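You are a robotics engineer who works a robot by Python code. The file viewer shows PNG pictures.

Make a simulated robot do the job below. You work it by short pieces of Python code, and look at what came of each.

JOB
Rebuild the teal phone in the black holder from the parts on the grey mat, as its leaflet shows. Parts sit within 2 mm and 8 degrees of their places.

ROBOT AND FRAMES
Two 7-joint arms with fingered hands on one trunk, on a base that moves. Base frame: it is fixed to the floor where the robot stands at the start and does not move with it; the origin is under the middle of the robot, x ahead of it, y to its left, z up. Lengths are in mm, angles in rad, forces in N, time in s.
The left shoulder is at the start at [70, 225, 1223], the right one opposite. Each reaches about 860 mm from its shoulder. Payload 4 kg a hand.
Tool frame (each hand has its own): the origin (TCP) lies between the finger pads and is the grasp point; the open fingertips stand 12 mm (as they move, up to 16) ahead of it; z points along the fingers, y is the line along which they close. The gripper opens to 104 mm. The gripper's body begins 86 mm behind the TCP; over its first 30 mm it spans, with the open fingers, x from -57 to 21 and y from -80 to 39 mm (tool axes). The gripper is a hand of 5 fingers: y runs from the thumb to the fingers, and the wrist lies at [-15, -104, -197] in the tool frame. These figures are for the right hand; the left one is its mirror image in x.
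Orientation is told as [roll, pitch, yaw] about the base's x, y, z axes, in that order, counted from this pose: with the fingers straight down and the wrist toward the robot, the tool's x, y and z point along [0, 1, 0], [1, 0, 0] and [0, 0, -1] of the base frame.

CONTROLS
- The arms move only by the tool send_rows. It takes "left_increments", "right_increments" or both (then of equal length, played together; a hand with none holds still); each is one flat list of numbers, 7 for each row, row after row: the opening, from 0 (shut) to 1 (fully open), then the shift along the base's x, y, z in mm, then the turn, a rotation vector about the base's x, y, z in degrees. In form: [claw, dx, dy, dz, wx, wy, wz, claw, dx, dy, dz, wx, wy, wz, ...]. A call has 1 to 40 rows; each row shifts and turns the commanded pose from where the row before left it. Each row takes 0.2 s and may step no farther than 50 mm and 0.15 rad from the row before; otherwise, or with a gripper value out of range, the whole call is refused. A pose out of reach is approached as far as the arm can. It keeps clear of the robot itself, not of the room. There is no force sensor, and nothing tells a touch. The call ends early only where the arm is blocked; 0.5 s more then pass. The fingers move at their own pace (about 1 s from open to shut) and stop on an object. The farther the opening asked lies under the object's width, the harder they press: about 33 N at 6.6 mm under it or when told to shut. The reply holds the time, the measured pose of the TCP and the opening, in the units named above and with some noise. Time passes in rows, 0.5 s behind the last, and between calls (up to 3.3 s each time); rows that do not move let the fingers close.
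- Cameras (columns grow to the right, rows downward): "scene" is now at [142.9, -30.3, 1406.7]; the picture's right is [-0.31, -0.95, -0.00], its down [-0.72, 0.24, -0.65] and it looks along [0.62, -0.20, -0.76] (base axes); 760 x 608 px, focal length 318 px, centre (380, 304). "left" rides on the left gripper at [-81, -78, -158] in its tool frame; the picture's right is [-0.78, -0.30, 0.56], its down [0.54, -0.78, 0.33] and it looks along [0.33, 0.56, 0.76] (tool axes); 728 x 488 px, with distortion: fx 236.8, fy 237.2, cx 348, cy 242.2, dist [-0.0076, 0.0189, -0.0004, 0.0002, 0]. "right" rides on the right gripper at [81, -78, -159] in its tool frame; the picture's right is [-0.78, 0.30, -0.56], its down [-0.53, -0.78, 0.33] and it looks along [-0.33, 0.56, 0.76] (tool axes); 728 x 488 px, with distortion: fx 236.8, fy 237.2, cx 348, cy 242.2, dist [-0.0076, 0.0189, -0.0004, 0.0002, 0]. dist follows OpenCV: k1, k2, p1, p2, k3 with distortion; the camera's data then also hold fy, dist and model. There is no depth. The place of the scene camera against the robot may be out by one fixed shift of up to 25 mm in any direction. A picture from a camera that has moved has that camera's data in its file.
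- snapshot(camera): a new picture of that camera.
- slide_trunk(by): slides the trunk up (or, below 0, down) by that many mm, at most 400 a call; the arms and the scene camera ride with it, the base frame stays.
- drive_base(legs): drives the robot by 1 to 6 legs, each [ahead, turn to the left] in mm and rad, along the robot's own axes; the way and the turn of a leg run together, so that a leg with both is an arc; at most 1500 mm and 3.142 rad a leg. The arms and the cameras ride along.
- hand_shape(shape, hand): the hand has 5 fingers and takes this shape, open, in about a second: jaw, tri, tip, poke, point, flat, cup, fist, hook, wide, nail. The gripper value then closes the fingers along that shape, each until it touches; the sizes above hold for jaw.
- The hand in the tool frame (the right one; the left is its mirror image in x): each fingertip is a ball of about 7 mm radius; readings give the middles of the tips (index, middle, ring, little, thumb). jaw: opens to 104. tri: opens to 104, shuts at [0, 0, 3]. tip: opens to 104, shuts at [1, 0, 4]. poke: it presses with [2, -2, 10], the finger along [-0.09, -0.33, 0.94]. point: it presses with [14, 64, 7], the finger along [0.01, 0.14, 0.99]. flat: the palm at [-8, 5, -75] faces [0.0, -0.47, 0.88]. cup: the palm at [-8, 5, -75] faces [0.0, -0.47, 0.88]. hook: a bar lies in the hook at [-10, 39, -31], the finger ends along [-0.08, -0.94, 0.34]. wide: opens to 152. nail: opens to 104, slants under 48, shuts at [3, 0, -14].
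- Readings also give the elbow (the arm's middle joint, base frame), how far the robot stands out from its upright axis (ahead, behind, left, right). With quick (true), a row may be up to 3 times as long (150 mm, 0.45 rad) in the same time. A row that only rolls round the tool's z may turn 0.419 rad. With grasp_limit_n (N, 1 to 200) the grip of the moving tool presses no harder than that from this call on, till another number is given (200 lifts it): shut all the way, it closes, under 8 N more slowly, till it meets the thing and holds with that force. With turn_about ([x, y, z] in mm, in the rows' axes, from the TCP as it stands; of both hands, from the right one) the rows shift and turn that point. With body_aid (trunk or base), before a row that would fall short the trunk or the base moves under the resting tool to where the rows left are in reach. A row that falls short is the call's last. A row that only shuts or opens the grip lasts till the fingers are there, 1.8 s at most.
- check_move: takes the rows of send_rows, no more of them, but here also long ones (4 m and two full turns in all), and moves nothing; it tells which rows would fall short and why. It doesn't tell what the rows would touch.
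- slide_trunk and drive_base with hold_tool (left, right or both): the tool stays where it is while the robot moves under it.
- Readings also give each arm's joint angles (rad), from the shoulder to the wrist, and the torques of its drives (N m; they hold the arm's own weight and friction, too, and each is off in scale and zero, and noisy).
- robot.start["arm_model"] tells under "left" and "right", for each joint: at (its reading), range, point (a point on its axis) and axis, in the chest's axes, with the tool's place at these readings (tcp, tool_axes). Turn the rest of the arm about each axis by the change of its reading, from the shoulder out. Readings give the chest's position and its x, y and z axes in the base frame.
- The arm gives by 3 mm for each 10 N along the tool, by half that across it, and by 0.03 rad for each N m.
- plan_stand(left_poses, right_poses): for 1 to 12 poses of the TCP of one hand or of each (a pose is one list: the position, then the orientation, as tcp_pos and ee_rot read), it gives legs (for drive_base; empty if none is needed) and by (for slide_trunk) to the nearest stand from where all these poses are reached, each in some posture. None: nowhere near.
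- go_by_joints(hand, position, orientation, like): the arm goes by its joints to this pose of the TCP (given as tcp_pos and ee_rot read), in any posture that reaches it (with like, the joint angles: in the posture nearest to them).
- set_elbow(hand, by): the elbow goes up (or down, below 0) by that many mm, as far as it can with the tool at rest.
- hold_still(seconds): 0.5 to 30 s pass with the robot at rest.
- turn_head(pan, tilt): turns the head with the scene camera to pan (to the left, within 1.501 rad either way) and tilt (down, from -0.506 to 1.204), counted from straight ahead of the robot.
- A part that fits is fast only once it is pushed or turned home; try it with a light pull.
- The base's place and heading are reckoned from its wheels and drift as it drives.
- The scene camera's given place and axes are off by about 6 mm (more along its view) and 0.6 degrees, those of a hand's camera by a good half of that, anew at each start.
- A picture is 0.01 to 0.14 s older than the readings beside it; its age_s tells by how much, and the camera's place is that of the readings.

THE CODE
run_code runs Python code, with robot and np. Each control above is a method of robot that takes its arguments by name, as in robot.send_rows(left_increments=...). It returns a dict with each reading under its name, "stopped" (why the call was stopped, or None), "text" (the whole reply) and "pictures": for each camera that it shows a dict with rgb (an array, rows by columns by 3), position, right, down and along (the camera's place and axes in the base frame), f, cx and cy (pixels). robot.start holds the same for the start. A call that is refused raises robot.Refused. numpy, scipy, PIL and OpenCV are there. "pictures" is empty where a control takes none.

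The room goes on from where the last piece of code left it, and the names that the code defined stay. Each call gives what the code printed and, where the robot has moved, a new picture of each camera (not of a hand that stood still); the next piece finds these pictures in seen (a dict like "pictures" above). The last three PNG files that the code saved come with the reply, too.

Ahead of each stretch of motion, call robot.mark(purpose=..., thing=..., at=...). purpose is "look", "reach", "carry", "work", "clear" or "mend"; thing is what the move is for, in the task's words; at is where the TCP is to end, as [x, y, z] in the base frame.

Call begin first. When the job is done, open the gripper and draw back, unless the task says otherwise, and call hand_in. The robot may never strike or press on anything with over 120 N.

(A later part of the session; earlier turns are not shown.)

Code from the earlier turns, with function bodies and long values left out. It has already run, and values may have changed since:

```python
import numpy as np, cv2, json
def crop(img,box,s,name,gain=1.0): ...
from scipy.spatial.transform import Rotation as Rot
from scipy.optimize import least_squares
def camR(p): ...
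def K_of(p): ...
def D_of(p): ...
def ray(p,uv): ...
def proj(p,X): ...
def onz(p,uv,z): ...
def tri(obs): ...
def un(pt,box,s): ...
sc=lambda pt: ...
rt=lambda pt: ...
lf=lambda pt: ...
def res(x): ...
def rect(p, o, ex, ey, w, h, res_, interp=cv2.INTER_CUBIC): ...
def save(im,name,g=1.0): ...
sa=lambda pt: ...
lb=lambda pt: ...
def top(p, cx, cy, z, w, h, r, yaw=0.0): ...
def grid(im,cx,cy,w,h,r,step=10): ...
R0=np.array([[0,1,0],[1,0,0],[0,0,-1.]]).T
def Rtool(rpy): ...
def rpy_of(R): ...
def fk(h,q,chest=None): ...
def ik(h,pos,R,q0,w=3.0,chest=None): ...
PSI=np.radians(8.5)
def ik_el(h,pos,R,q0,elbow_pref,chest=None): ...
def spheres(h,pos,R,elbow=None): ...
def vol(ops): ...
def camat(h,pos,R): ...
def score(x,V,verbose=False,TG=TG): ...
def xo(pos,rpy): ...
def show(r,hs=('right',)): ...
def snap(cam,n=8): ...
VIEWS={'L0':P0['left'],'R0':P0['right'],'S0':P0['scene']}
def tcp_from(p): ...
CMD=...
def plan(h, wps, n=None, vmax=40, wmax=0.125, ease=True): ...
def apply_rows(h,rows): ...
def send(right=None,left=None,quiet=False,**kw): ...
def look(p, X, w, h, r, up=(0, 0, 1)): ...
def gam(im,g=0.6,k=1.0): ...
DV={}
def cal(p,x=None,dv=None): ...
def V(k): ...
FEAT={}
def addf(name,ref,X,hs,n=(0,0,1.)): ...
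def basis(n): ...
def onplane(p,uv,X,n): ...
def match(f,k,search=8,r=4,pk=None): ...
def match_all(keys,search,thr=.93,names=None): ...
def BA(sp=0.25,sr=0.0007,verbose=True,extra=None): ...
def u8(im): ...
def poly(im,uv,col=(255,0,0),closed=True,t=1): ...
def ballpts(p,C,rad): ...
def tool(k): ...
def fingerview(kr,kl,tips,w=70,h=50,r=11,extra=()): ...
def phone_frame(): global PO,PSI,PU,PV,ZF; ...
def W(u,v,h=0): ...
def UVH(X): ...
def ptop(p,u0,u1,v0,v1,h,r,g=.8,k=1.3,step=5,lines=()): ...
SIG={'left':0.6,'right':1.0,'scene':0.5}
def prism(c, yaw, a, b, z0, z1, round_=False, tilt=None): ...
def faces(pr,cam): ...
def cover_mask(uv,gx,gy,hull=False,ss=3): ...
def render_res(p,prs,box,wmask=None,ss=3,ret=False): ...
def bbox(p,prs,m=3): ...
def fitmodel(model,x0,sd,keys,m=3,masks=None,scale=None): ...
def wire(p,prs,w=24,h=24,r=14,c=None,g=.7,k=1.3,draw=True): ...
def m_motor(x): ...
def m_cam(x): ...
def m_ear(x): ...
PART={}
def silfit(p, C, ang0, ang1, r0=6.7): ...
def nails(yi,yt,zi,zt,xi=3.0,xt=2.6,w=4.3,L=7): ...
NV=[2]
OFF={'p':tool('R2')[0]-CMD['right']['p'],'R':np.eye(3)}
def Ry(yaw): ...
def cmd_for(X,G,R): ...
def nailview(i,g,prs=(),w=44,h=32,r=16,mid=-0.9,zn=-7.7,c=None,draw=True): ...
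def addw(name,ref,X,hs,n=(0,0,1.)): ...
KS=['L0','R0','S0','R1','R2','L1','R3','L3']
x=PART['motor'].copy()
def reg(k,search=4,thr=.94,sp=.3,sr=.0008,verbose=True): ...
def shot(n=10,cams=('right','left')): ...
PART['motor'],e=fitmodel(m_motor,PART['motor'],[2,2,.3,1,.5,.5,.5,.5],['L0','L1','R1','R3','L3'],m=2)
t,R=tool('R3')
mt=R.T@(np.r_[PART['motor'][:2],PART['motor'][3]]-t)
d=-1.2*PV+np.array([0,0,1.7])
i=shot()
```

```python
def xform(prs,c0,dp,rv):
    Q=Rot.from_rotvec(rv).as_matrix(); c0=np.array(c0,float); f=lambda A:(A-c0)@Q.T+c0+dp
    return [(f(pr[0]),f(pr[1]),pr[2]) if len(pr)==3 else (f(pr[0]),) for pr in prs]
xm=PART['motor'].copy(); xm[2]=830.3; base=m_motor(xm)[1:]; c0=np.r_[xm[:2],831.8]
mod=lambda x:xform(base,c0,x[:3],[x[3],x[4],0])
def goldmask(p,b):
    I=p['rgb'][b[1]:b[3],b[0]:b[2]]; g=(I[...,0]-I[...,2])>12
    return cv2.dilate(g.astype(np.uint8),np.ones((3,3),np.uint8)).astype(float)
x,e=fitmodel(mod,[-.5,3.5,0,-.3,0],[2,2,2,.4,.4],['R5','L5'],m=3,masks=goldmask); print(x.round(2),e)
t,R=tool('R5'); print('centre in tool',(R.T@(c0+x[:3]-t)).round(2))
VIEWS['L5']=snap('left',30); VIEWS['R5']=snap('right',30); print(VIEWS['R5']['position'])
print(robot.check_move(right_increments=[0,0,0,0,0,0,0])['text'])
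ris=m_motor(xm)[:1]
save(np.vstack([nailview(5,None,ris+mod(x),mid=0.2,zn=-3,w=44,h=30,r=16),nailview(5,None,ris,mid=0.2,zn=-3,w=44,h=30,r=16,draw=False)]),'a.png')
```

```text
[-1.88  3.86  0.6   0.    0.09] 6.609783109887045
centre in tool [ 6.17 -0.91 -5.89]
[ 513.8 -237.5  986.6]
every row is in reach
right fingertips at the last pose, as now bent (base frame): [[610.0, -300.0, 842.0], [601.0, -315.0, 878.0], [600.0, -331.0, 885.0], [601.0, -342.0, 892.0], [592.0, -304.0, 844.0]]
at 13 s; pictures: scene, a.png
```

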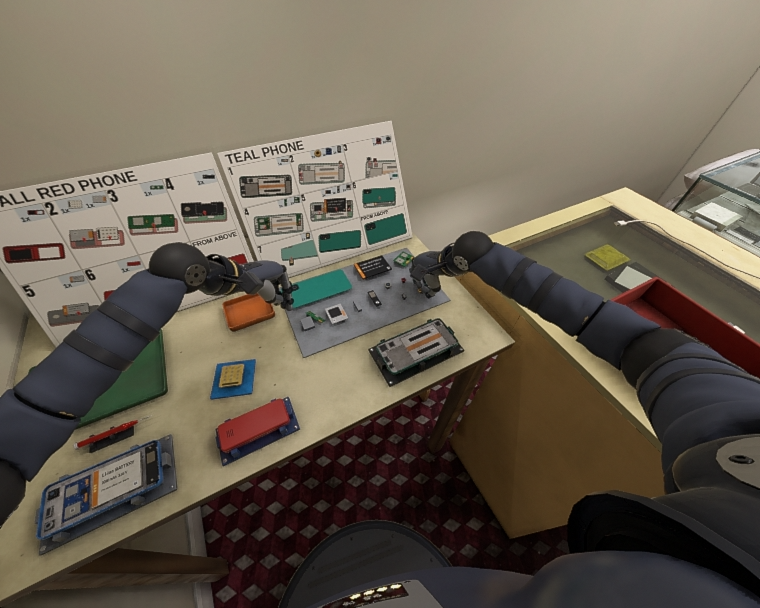

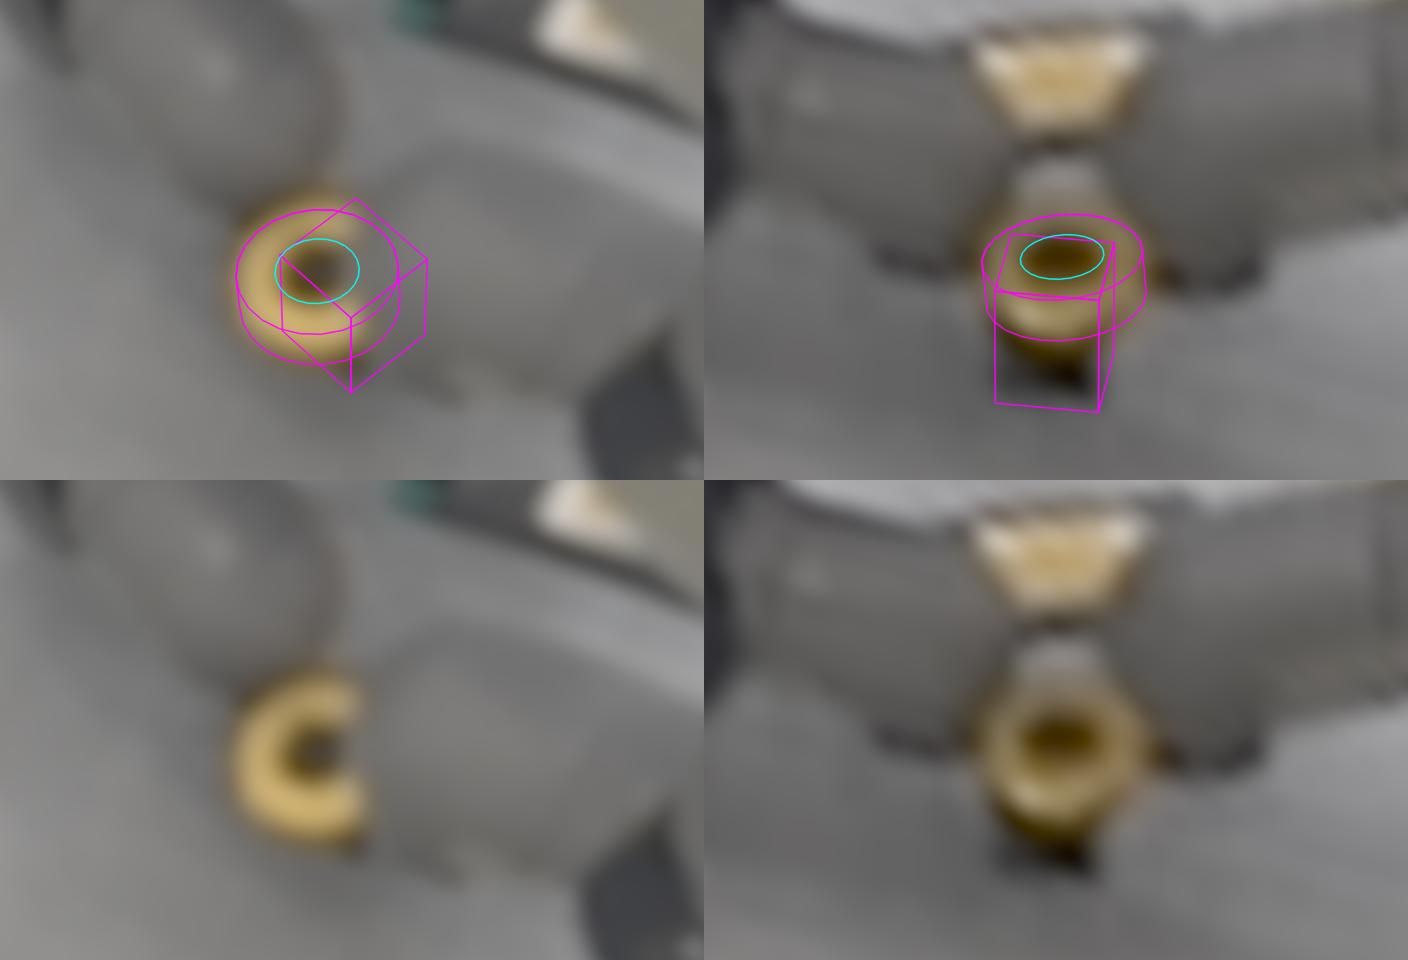

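```python
robot.mark(purpose='carry',thing='vibration motor (gold)',at=[492,-294,840])
r=send(right=[[0,0,0,6,0,0,0],[0,0,0,8,0,0,0],[0,0,0,8,0,0,0]])
i=shot(20)
save(np.vstack([nailview(i,None,(),mid=0.2,zn=-3,w=44,h=30,r=16)]),'a.png')
```

```text
t 13.7 stopped None
right [603.8, -307.0, 849.6] [-0.001, 0.005, 0.165] gap 2.9 tips [[4.2, 7.9, -12.5], [-8.6, -2.5, -56.5], [-24.8, -5.9, -63.9], [-35.2, -6.8, -69.1], [2.9, -10.7, -15.4]] q [0.635, 0.84, -0.735, 1.574, 0.789, -1.0, 0.361] tq [8.41, 5.99, 9.26, 6.12, -0.08, 0.37, -0.03]
  cmd right [ 602.99 -304.65  849.74] [0.     0.     0.1667] 0.0 pics []
R6 14 rms 0.1 dv [ 0.24  0.36 -0.07] [ 1.7  0.1 -0.2] []
L6 31 rms 0.06 dv [0.05 0.09 0.22] [-0.5 -0.2  0.3] []
shot 6 tool [ 603.17 -304.85  848.35] [0.0002 0.0022 0.164 ] off [ 0.18 -0.2  -1.39] [-0.2  2.2 -2.7]
at 14 s; pictures: scene, right, a.png
```

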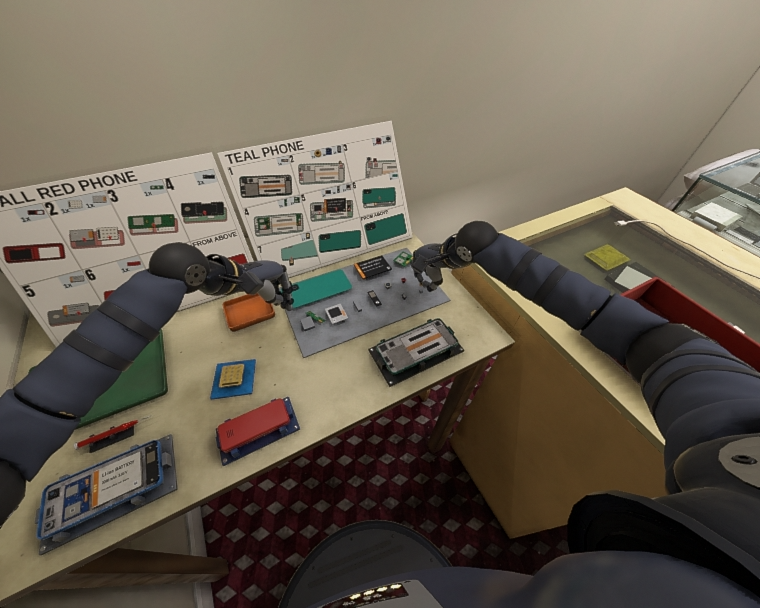

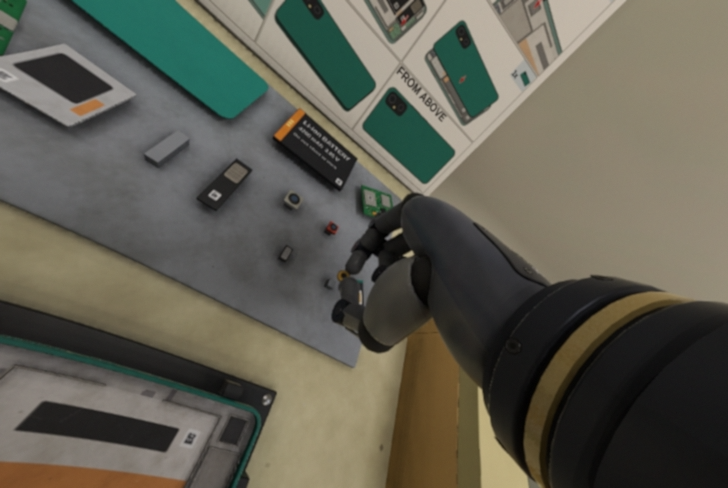

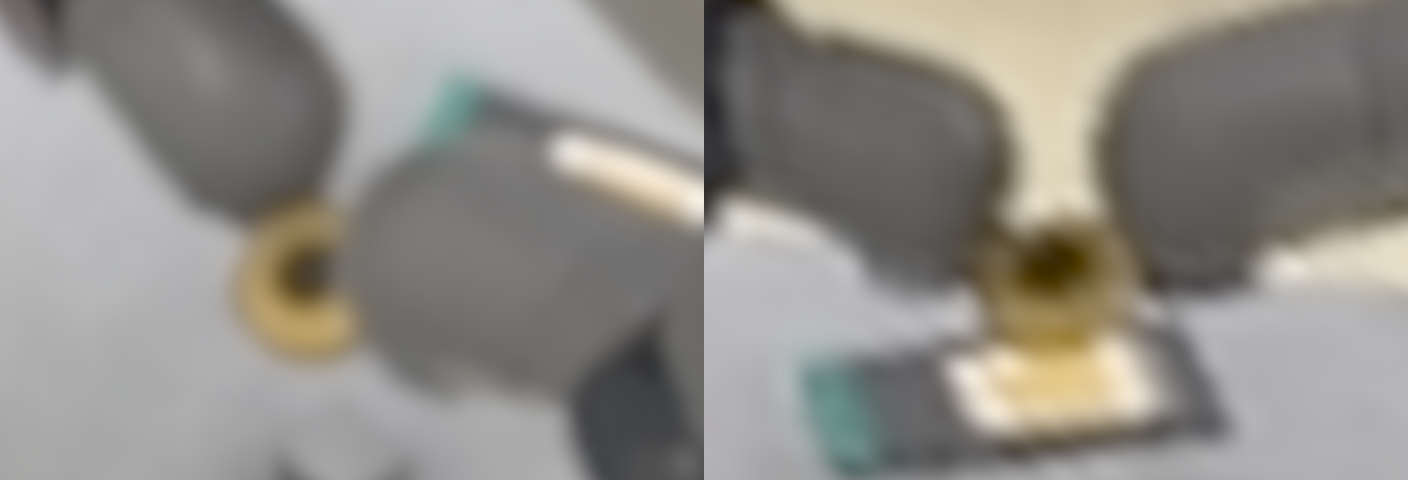

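```python
def ballmask(kr,balls,grow=0.6):
    t,R=tool(kr); B=[(t+R@np.array(b[:3]),b[3]) for b in balls]
    def mk(p,b):
        gx,gy=np.meshgrid(np.arange(b[0],b[2]),np.arange(b[1],b[3])); d=ray(p,np.c_[gx.ravel(),gy.ravel()]); w=np.ones(len(d))
        for C,rad in B: w*=np.clip((np.linalg.norm(np.cross(d,C-p['position']),axis=1)-rad-grow)/.6,0,1)
        return w.reshape(gx.shape)
    return mk
def in_tool(prs,t,R): # prisms given about the origin with z up -> hand-held; part axes = hand's level axes
    Q=R@R0.T; f=lambda A:A@Q.T+t
    return [(f(pr[0]),f(pr[1]),pr[2]) if len(pr)==3 else (f(pr[0]),) for pr in prs]
mot0=[prism((0,0),0,10,10,-1.5,1.5,True),(prism((0,0),0,5.2,5.2,0,1.5,True)[1],)]
def held(base,kr,x):
    # x: centre in tool frame (3), rotation vector in the hand's level axes (ahead,left,up)
    t,R=tool(kr); return in_tool(xform(base,[0,0,0],np.zeros(3),x[3:6]),t+R@np.array(x[:3]),R)
BALLS=[(3.5,9,-13.5,6.2),(1.5,-9.5,-14.5,7.6),(1.5,-15,-15.5,7.6),(3.5,15,-14.5,6.2)]
for kr,ks in(('R5',['R5','L5']),('R6',['R6','L6'])):
    bm=ballmask(kr,BALLS)
    def mk(p,b):
        w=bm(p,b)*goldmask(p,b)
        if p['cam']=='left' and kr=='R6':
            uv=proj(p,tool(kr)[0]+tool(kr)[1]@np.array([6,-.9,-5.9]))[0]; gx,gy=np.meshgrid(np.arange(b[0],b[2]),np.arange(b[1],b[3])); w=w*(np.hypot(gx-uv[0],gy-uv[1])<4.2)
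        return w
    for a0 in(0,-.3,-.6):
        x,e=fitmodel(lambda x:held(mot0,kr,np.r_[x,0]),[6.2,-.9,-5.9,a0,0],[2,2,2,1,1],ks,m=3,masks=mk,scale=np.ones(5)*.02); print(kr,a0,x.round(2),round(e,2))
    if kr=='R5': x5=x
save(np.vstack([nailview(5,None,held(mot0,'R5',np.r_[x5,0]),zn=-3,w=30,h=20,r=22),nailview(6,None,held(mot0,'R6',np.r_[x,0]),zn=-3,w=30,h=20,r=22)]),'a.png')
```

```text
R5 0 [ 6.09 -1.12 -6.02 -0.15  0.18] 4.67
R5 -0.3 [ 5.99 -1.07 -5.94 -0.2   0.18] 4.67
R5 -0.6 [ 6.03 -1.12 -6.02 -0.2   0.19] 4.66
R6 0 [ 5.96 -0.6  -5.18 -0.07  0.25] 4.41
R6 -0.3 [ 5.95 -0.59 -5.16 -0.07  0.26] 4.39
R6 -0.6 [ 5.98 -0.61 -5.19 -0.07  0.25] 4.36
at 14 s; pictures: a.png
```

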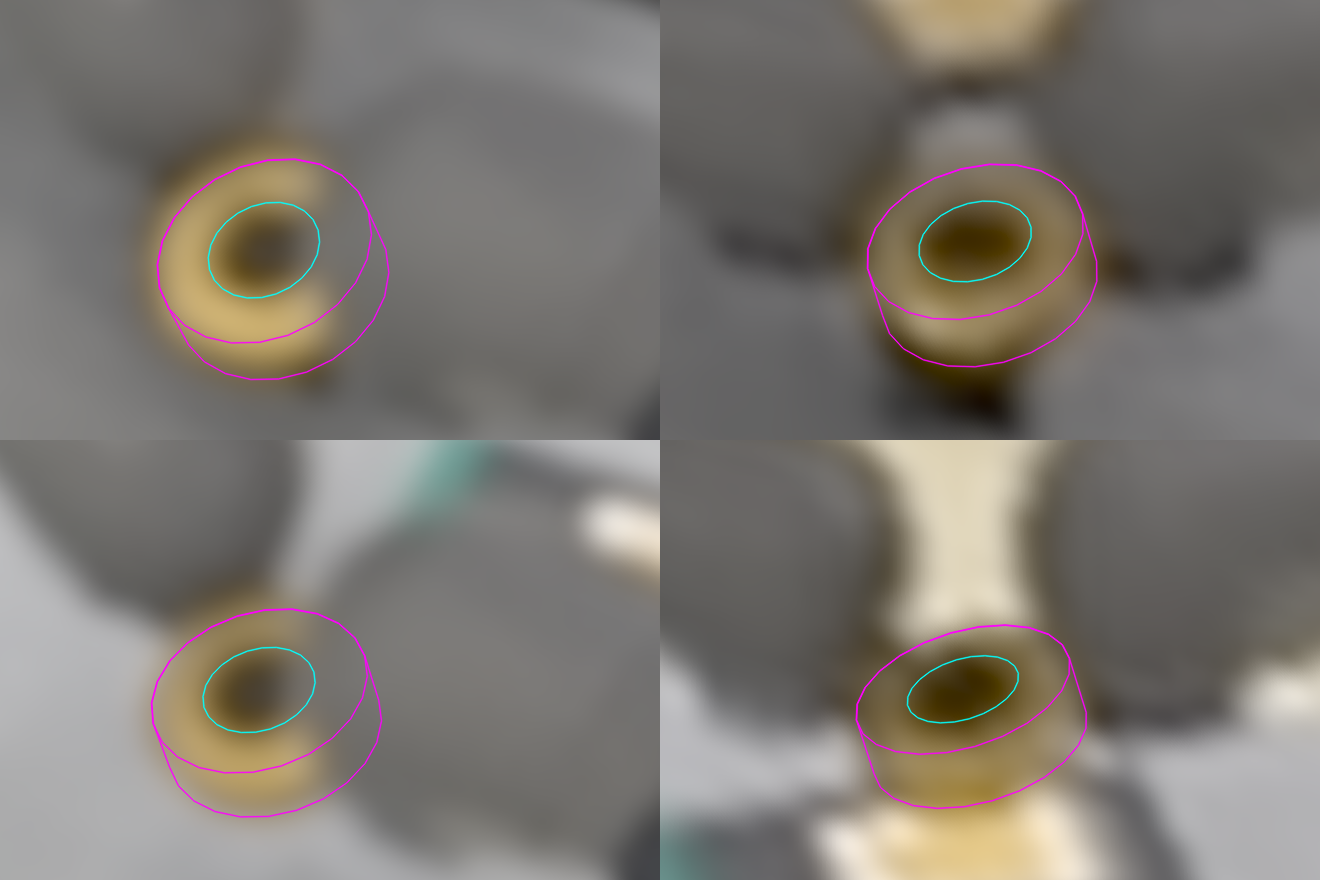

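```python
def Rlev(yaw,roll=0,pitch=0):
    # hand turned by roll about its 'ahead' axis and pitch about its 'left' axis
    return Rot.from_euler('z',yaw).as_matrix()@Rot.from_rotvec([roll,pitch,0]).as_matrix()@R0
POCK={'motor':(51.0,26.2),'silver':(-82.9,24.3),'red':(-63.9,24.4),'ear':(-89.4,-2.4),'blue':(-88.9,-19.4),'main':(-63.2,-10.5),'sub':(51.0,-7.3),'bat':(0,0)}
Gm=np.array([6,-.6,-5.2]); Rp=Rlev(PSI,.08,-.16)
pp=cmd_for(W(*POCK['motor'],10),Gm,Rp); print(pp)
mid=(pp+CMD['right']['p'])/2+[0,0,8]
rows=plan('right',[(mid,Rlev(PSI,.04,-.08),0),(pp,Rp,0)],vmax=28); print(len(rows))
r=send(right=rows)
i=shot(20)
def sq(uv,a,b,h=0): return [W(uv[0]+s*a/2,uv[1]+t*b/2,h) for s,t in((-1,-1),(1,-1),(1,1),(-1,1))]
def fit_held(i,base,x0,sd,mk_extra=None,balls=BALLS,m=3):
    kr='R%d'%i; bm=ballmask(kr,balls)
    mk=(lambda p,b:bm(p,b)*mk_extra(p,b)) if mk_extra else bm
    x,e=fitmodel(lambda x:held(base,kr,x),x0,sd,[kr,'L%d'%i],m=m,masks=mk,scale=np.minimum(.05,np.array([.04,.04,.04,.01,.01,.01])/np.array(sd)))
    t,R=tool(kr); C=t+R@x[:3]; Q=Rot.from_euler('z',-PSI).as_matrix()@R@R0.T@Rot.from_rotvec(x[3:]).as_matrix()
    print('in tool',x.round(2),'err',round(e,1),'uvh',UVH(C).round(2),'tilt deg (about v, about left, yaw)',np.degrees(Rot.from_matrix(Q).as_rotvec()).round(1))
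    return x,C
x,C=fit_held(i,mot0,[6,-.6,-5.2,-.1,.22,0],[2,2,2,1,1,.01],goldmask)
pk=[(np.array(sq(POCK['motor'],10.8,10.8,1.5)),)]
save(nailview(i,None,held(mot0,'R%d'%i,x)+pk,w=44,h=32,r=16,c=C-[0,0,3]),'a.png')
save(ptop(V('R%d'%i),30,70,5,42,0,18),'b.png')
```

```text
[ 494.00333764 -297.73387242  846.75844598]
6
t 15.2 stopped None
right [494.4, -299.1, 846.6] [0.078, -0.157, 0.156] gap 2.9 tips [[4.2, 7.9, -12.5], [-8.6, -2.5, -56.5], [-24.8, -5.9, -63.9], [-36.9, -6.9, -69.3], [2.9, -10.7, -15.4]] q [0.166, 1.126, -0.569, 2.007, 0.572, -0.723, 0.726] tq [3.93, 9.3, 9.07, 6.08, -0.32, 0.52, 0.08]
  cmd right [ 494.   -297.73  846.76] [ 0.0807 -0.1598  0.1584] 0.0 pics []
R7 21 rms 0.11 dv [-0.77 -1.54  0.52] [-0.   0.2 -1.1] []
L7 31 rms 0.05 dv [0.17 0.08 0.17] [-0.4  0.   0.2] []
shot 7 tool [ 494.14 -298.83  846.36] [ 0.0806 -0.1572  0.1528] off [ 0.14 -1.1  -0.4 ] [-0.5  2.6 -5.7]
in tool [ 6.23 -0.65 -5.2   0.02  0.34  0.  ] err 11.2 uvh [51.65 26.01 11.01] tilt deg (about v, about left, yaw) [ 5.8 10.2  0.6]
at 15 s; pictures: scene, right, a.png, b.png
```

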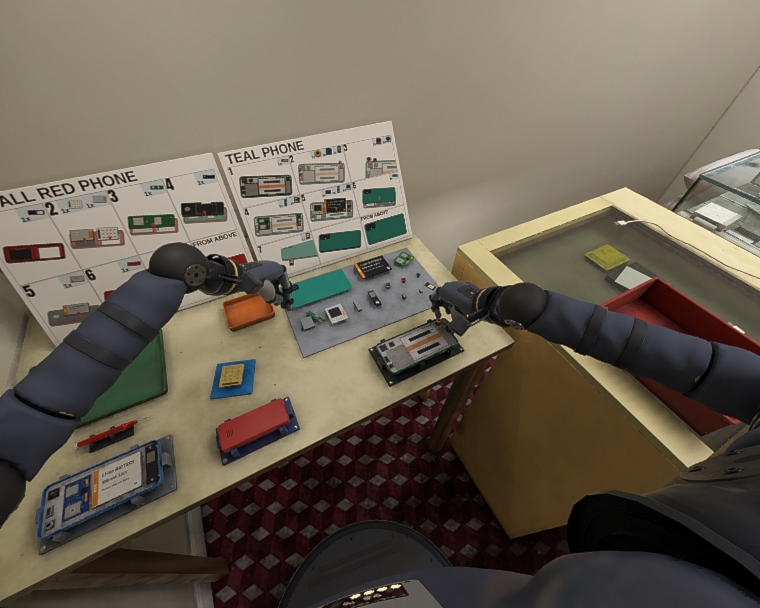

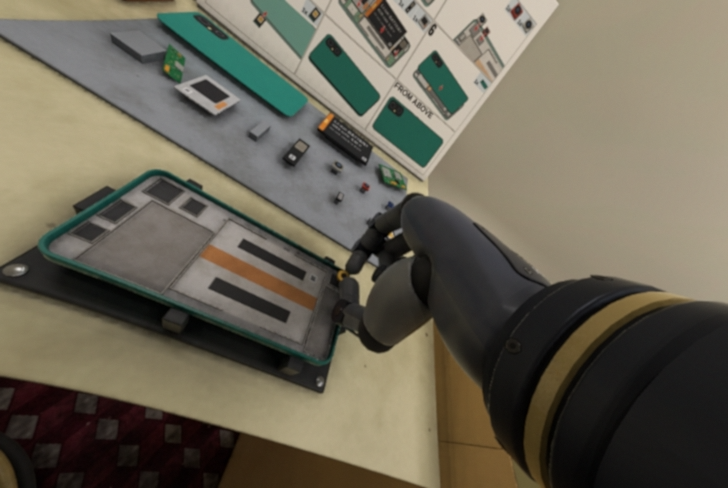

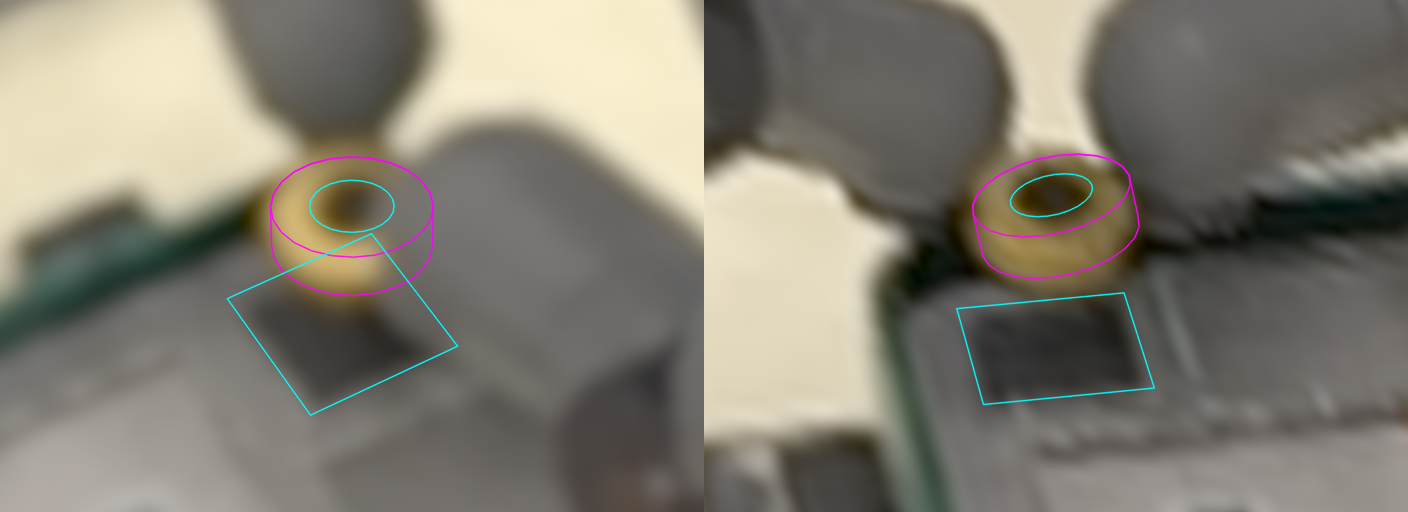

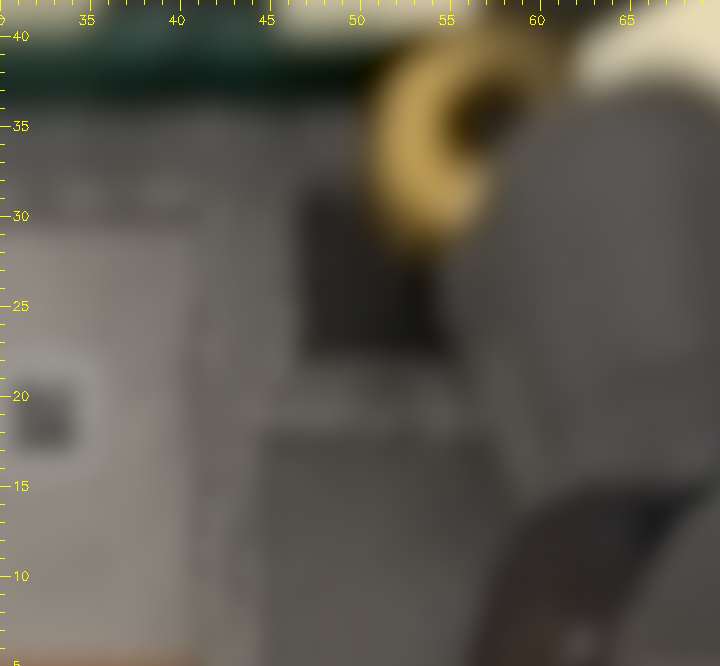

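```python
reg.__defaults__=(4,.94,.8,.0012,True)
reg('R7'); reg('L7'); t,R=tool('R7'); OFF['p']=t-CMD['right']['p']
def pick2(i,c,w,h,r,uvR,uvL):
    o=[]
    for k,uv in(('R%d'%i,uvR),('L%d'%i,np.array(uvL)-[int(w*r),0])):
        p=V(k); _,to,back=look(p,c,w,h,r); o.append((p,back(uv)[0]))
    return tri(o)
X,e=pick2(7,C-[0,0,3],44,32,16,(343,226),(1054,224)); print(UVH(X).round(2),e)
X2,e=pick2(7,C-[0,0,3],44,32,16,(350,203),(1052,193)); print(UVH(X2).round(2),e)
d=W(51.0,26.2,5.7)-X; print(d)
r=send(right=[[0,*(d*[.6,.6,.6]),0,0,0],[0,*(d*.4),0,0,0]])
i=shot(20)
t,R=tool('R%d'%i); t7,R7=tool('R7'); Gm=R7.T@(X-t7); C=t+R@Gm; print(Gm,UVH(C))
def level(base,C,yaw=None,tilt=(0,0)):
    yaw=PSI if yaw is None else yaw
    return in_tool(base,C,Rlev(yaw,*tilt))
save(nailview(i,None,level(mot0,C)+pk,w=36,h=28,r=20,c=C-[0,0,1]),'a.png')
```

```text
R7 21 rms 0.11 dv [-0.79 -1.63  0.58] [ 0.2  0.4 -1. ] []
L7 31 rms 0.05 dv [0.2  0.1  0.19] [-0.4  0.1  0.2] []
[51.16 26.24 10.78] [array([-0.1,  0.1]), array([-0. , -0.1])]
[51.68 26.26 12.72] [array([-0.1,  0. ]), array([-0., -0.])]
[-0.06940495  0.15444072 -5.08496073]
t 16.0 stopped None
right [493.8, -297.7, 840.8] [0.08, -0.155, 0.156] gap 2.9 tips [[4.2, 7.9, -12.5], [-8.6, -2.5, -56.5], [-24.8, -5.9, -63.9], [-36.9, -6.9, -69.3], [2.9, -10.7, -15.4]] q [0.161, 1.117, -0.574, 1.995, 0.565, -0.716, 0.723] tq [4.11, 9.29, 8.59, 6.25, -0.28, 0.4, 0.1]
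  cmd right [ 493.93 -297.58  841.67] [ 0.0807 -0.1598  0.1584] 0.0 pics []
R8 22 rms 0.11 dv [-0.35 -0.47 -1.15] [-0.2  0.6  0.3] []
L8 31 rms 0.05 dv [0.03 0.05 0.16] [-0.4 -0.2  0.3] []
shot 8 tool [ 494.05 -298.33  840.48] [ 0.0816 -0.1549  0.1538] off [ 0.11 -0.75 -1.19] [ 0.2  5.  -4.5]
[ 6.7303376  -0.42561192 -4.85361865] [50.61752026 26.27959267  4.87382697]
at 16 s; pictures: scene, right, a.png
```

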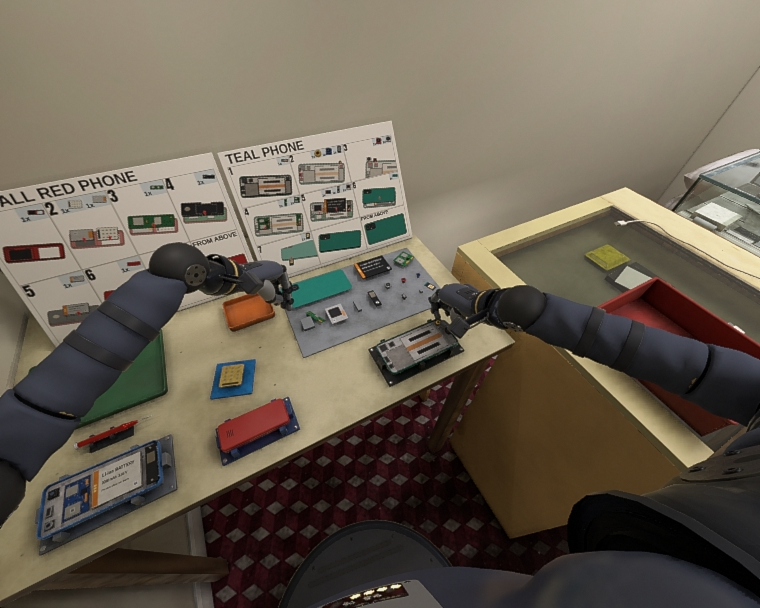

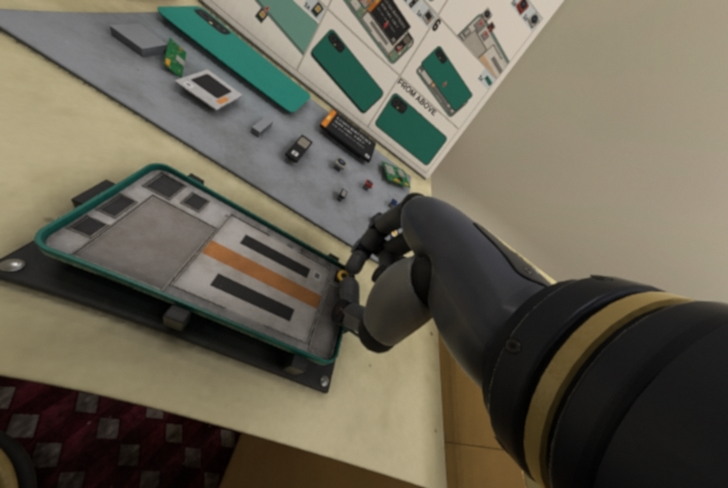

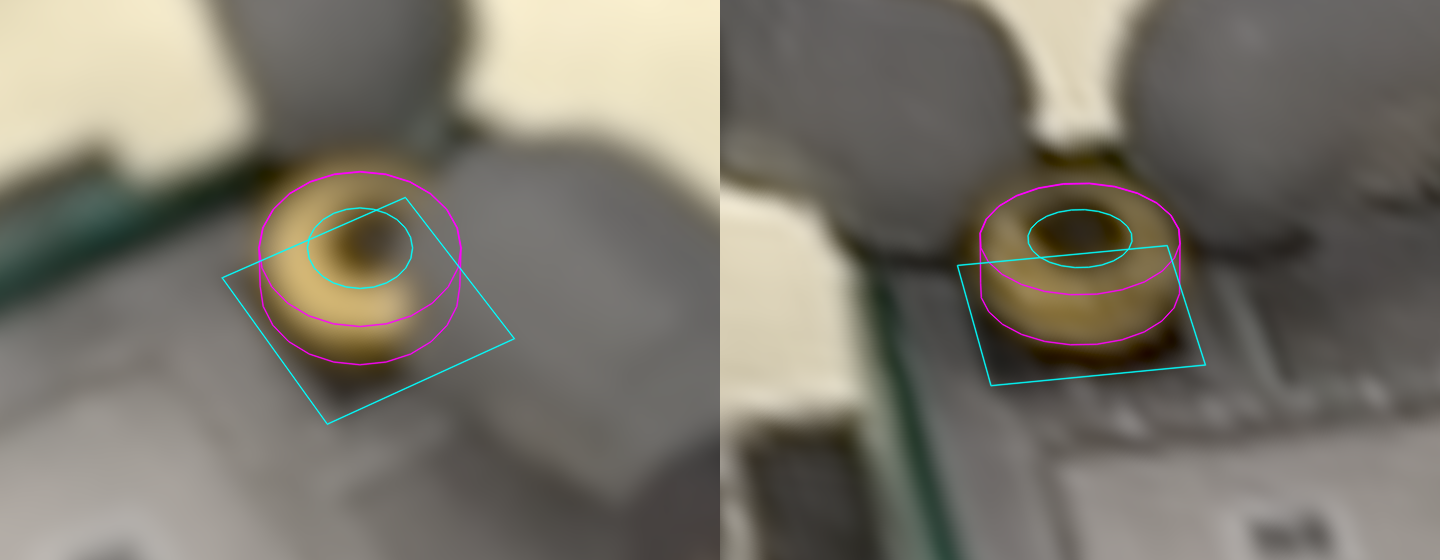

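```python
r=send(right=[[0.11,0,0,0,0,0,0]])
i=shot(12)
C=W(50.9,26.1,1.5); pk=[(np.array(sq((50.9,26.1),10.8,10.8,1.5)),)]
save(np.vstack([nailview(i,None,level(mot0,C),w=36,h=24,r=20,c=C+[0,0,1]),nailview(i,None,level(mot0,C),w=36,h=24,r=20,c=C+[0,0,1],draw=False)]),'a.png')
```

```text
t 17.3 stopped None
right [494.3, -296.6, 841.5] [0.078, -0.15, 0.155] gap 11.3 tips [[3.9, 12.0, -12.9], [-8.6, -2.5, -56.5], [-24.8, -5.9, -63.9], [-36.9, -6.9, -69.3], [2.7, -15.0, -14.0]] q [0.164, 1.117, -0.574, 1.997, 0.567, -0.719, 0.721] tq [4.14, 8.94, 8.57, 5.69, -0.32, 0.29, -0.05]
  cmd right [ 493.93 -297.58  841.67] [ 0.0807 -0.1598  0.1584] 0.11 pics []
R9 22 rms 0.11 dv [-0.82  0.27 -0.63] [ 0.5  0.7 -1.2] []
L9 31 rms 0.06 dv [0.07 0.02 0.11] [-0.4 -0.4  0.3] []
shot 9 tool [ 494.08 -298.22  841.16] [ 0.0808 -0.153   0.1532] off [ 0.14 -0.64 -0.51] [-0.9  6.8 -5.2]
at 17 s; pictures: scene, right, a.png
```

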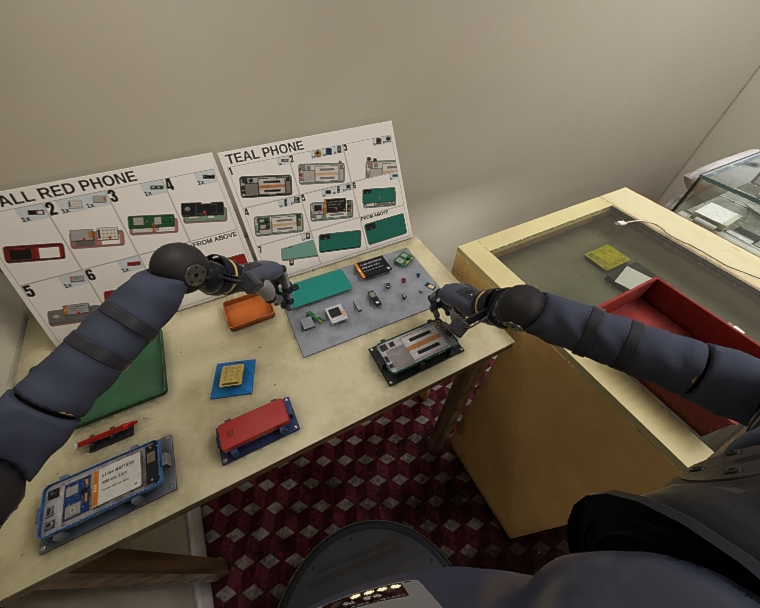

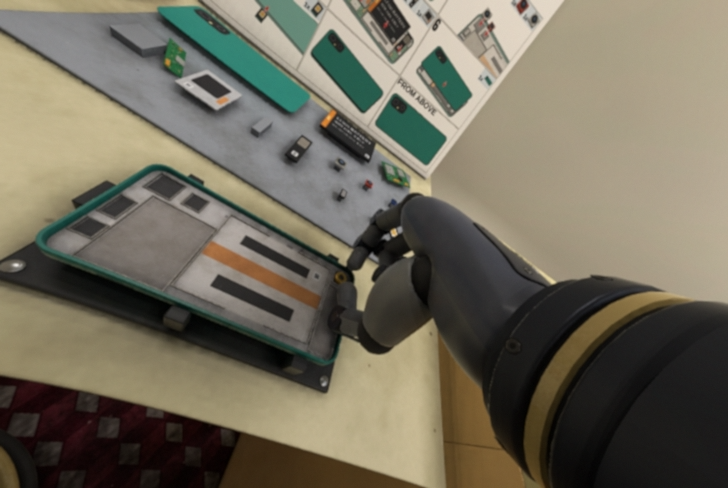

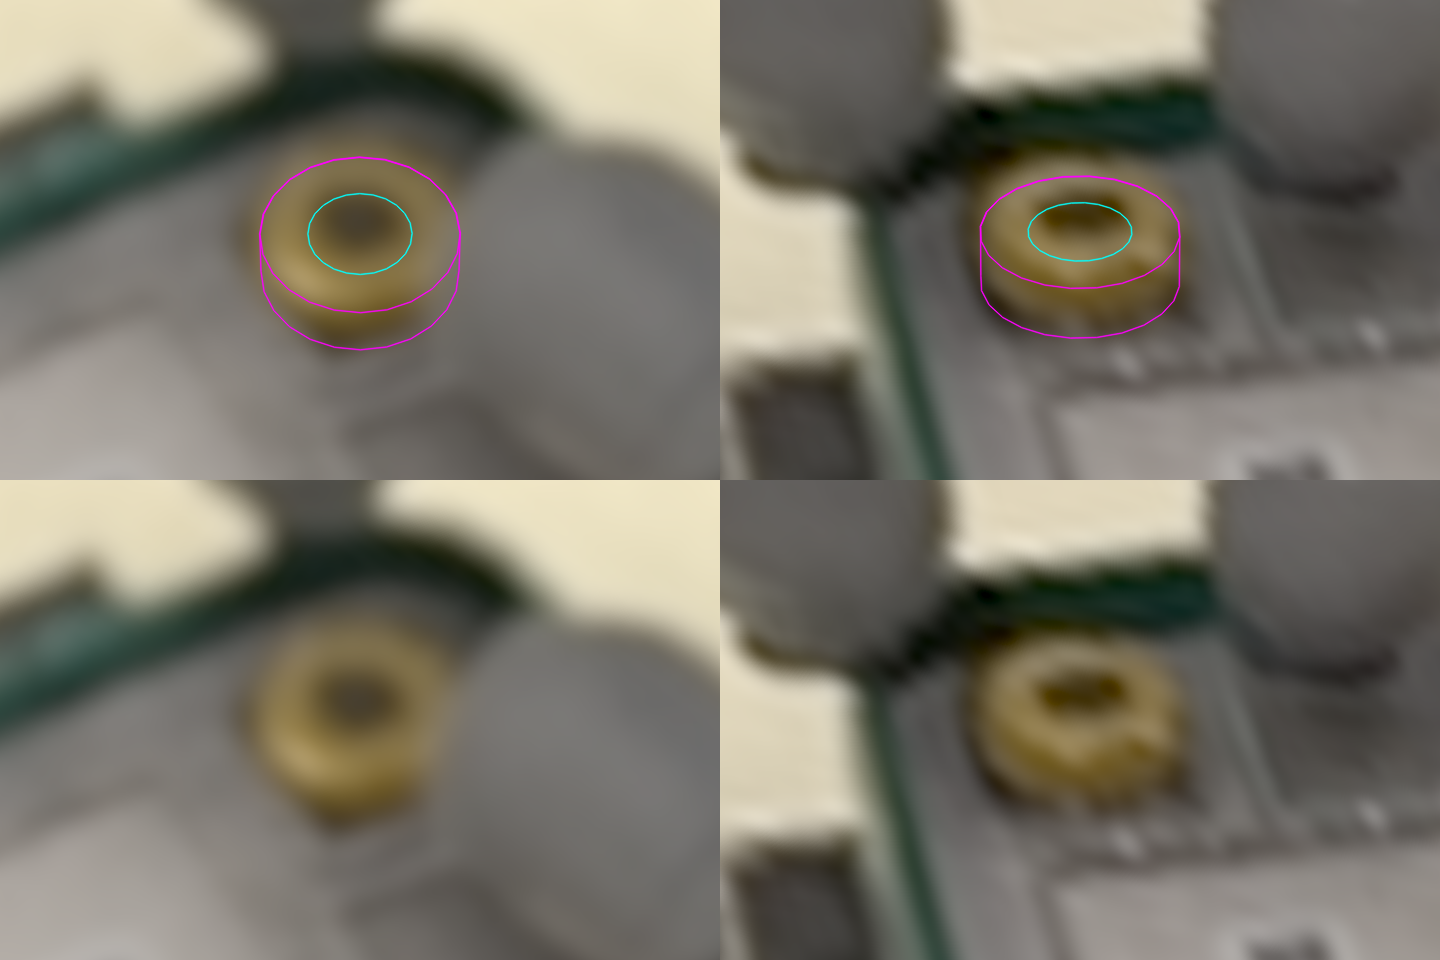

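```python
POCK['motor']=(50.9,26.1)
X,e=pick2(9,C+[0,0,1],36,24,20,(357,222),(1082,212)); print(UVH(X).round(2),e)
def thumbG(g): return np.array([2.3,-12-(g-.11)*54,-5.3])
Rq=Rlev(PSI,0,0); g=.15
p_top=cmd_for(W(50.9,26.1,4.0),thumbG(g),Rq); print(p_top,CMD['right']['p'])
robot.mark(purpose='work',thing='press the vibration motor home',at=[float(v) for v in (p_top-[0,0,5]).round()])
a=CMD['right']['p']
rows=plan('right',[((a*.6+p_top*.4)*[1,1,0]+[0,0,p_top[2]+4],Rlev(PSI,.04,-.08),g),(p_top+[0,0,2.5],Rq,g)],n=3)
rows=np.vstack([rows,[[g,0,0,-2.5,0,0,0],[g,0,0,-2.5,0,0,0],[g,0,0,-2.5,0,0,0]]])
r=send(right=rows)
i=shot(10)
save(nailview(i,None,level(mot0,C),w=60,h=34,r=12,c=C+[0,0,3]),'a.png')
```

```text
[50.69 25.97  4.23] [array([ 0.1, -0. ]), array([0., 0.])]
[ 505.91717326 -291.8908382   840.07584239] [ 493.93393268 -297.5794317   841.67348525]
t 18.8 stopped None
right [506.0, -292.1, 837.8] [0.003, 0.003, 0.17] gap 15.8 tips [[2.1, 15.2, -12.8], [-8.6, -4.1, -47.0], [-24.5, -7.8, -56.1], [-35.9, -7.8, -62.2], [1.9, -16.4, -16.0]] q [0.36, 1.016, -0.667, 1.93, 0.665, -0.981, 0.588] tq [3.57, 7.2, 6.7, 3.91, -0.45, 0.24, -0.08]
  cmd right [ 505.92 -291.89  835.08] [-0.      0.      0.1649] 0.15 pics []
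R10 16 rms 0.11 dv [ 0.98 -0.49  0.24] [-0.5 -1.3 -1.4] []
L10 31 rms 0.08 dv [ 0.04  0.18 -0.  ] [-0.6 -0.5 -0. ] []
shot 10 tool [ 506.02 -292.08  837.33] [2.600e-03 1.000e-04 1.662e-01] off [ 0.1  -0.19  2.25] [2.5 0.6 1.3]
at 19 s; pictures: scene, right, a.png
```

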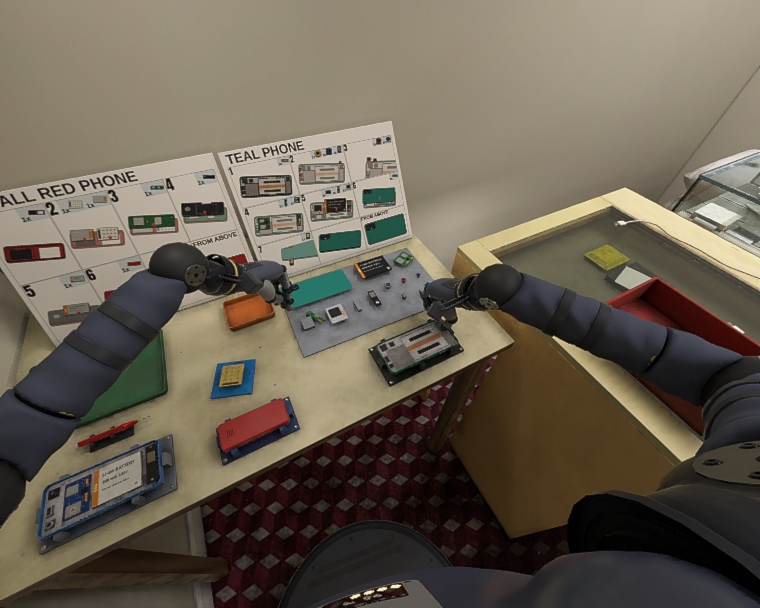

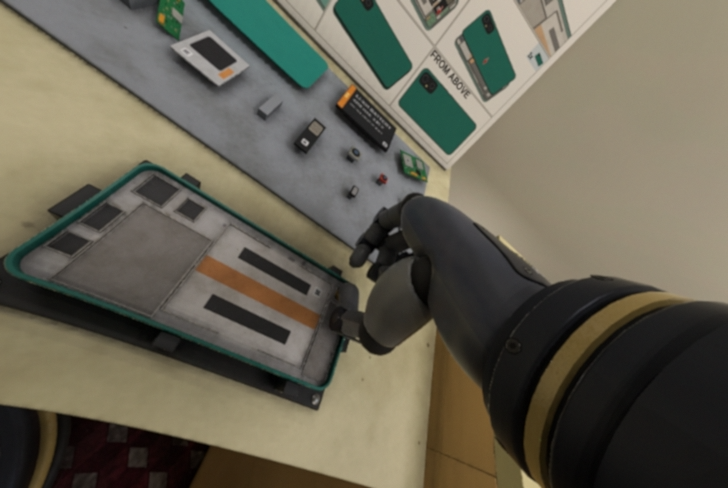

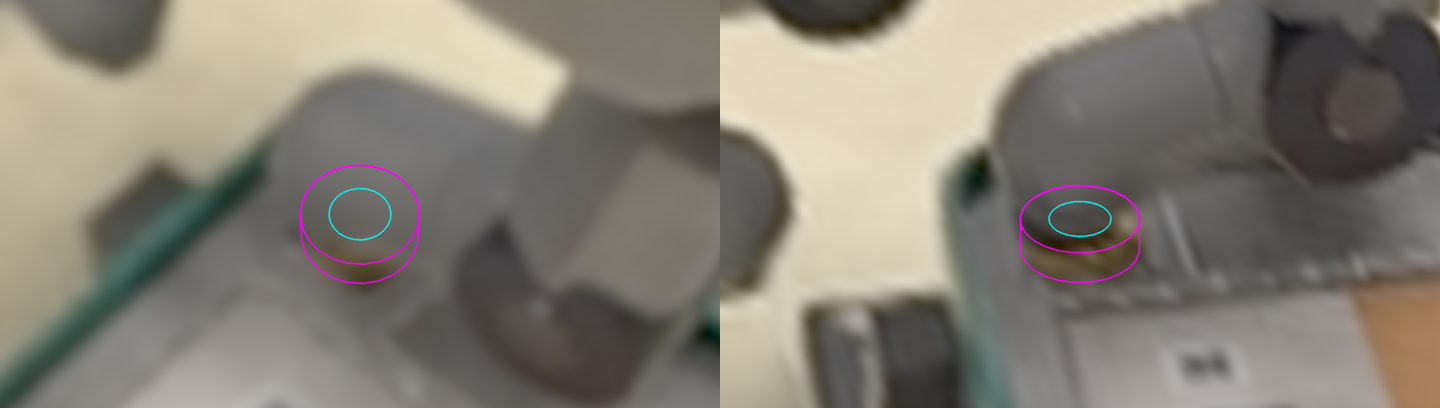

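```python
def sharpen(p,it=25,up=3):
    q=dict(p); s=SIG[p['cam']]*(1.0 if p['cam']=='right' else .85)
    I=np.maximum(p['rgb'],1).astype(np.float32); E=I.copy(); B=lambda a:cv2.GaussianBlur(a,(0,0),s)
    for _ in range(it): E=E*B(I/np.maximum(B(E),.5))
    q['rgb']=E; return q
def toolview(kr,k,c,w,h,r,g=.55,kk=1.4,it=25,lines=()):
    t,R=tool(kr); p=sharpen(V(k),it if k[0]=='R' else 6); im,to,back=look(p,t+R@np.array(c),w,h,r,up=-R[:,2]); im=u8(gam(im,g,kk))
    for E in lines: poly(im,to(t+np.array(E)@R.T),(0,255,0))
    return im
a=np.hstack([toolview('R2','R2',(2,-1,-11),46,34,16),toolview('R2','L1',(2,-1,-11),46,34,16)])
b=np.hstack([toolview('R10','R10',(2,15,-9),23,23,16),toolview('R1','R1',(0,-60,2),23,23,16),toolview('R9','R9',(2,12,-9),23,23,16),toolview('R10','L10',(2,15,-9),23,23,16)])
c=np.hstack([toolview('R6','R6',(2,-1,-9),46,28,16),toolview('R9','L9',(2,-1,-9),46,28,16)])
save(np.vstack([a,b,c]),'a.png')
```

```text
at 19 s; pictures: a.png
```

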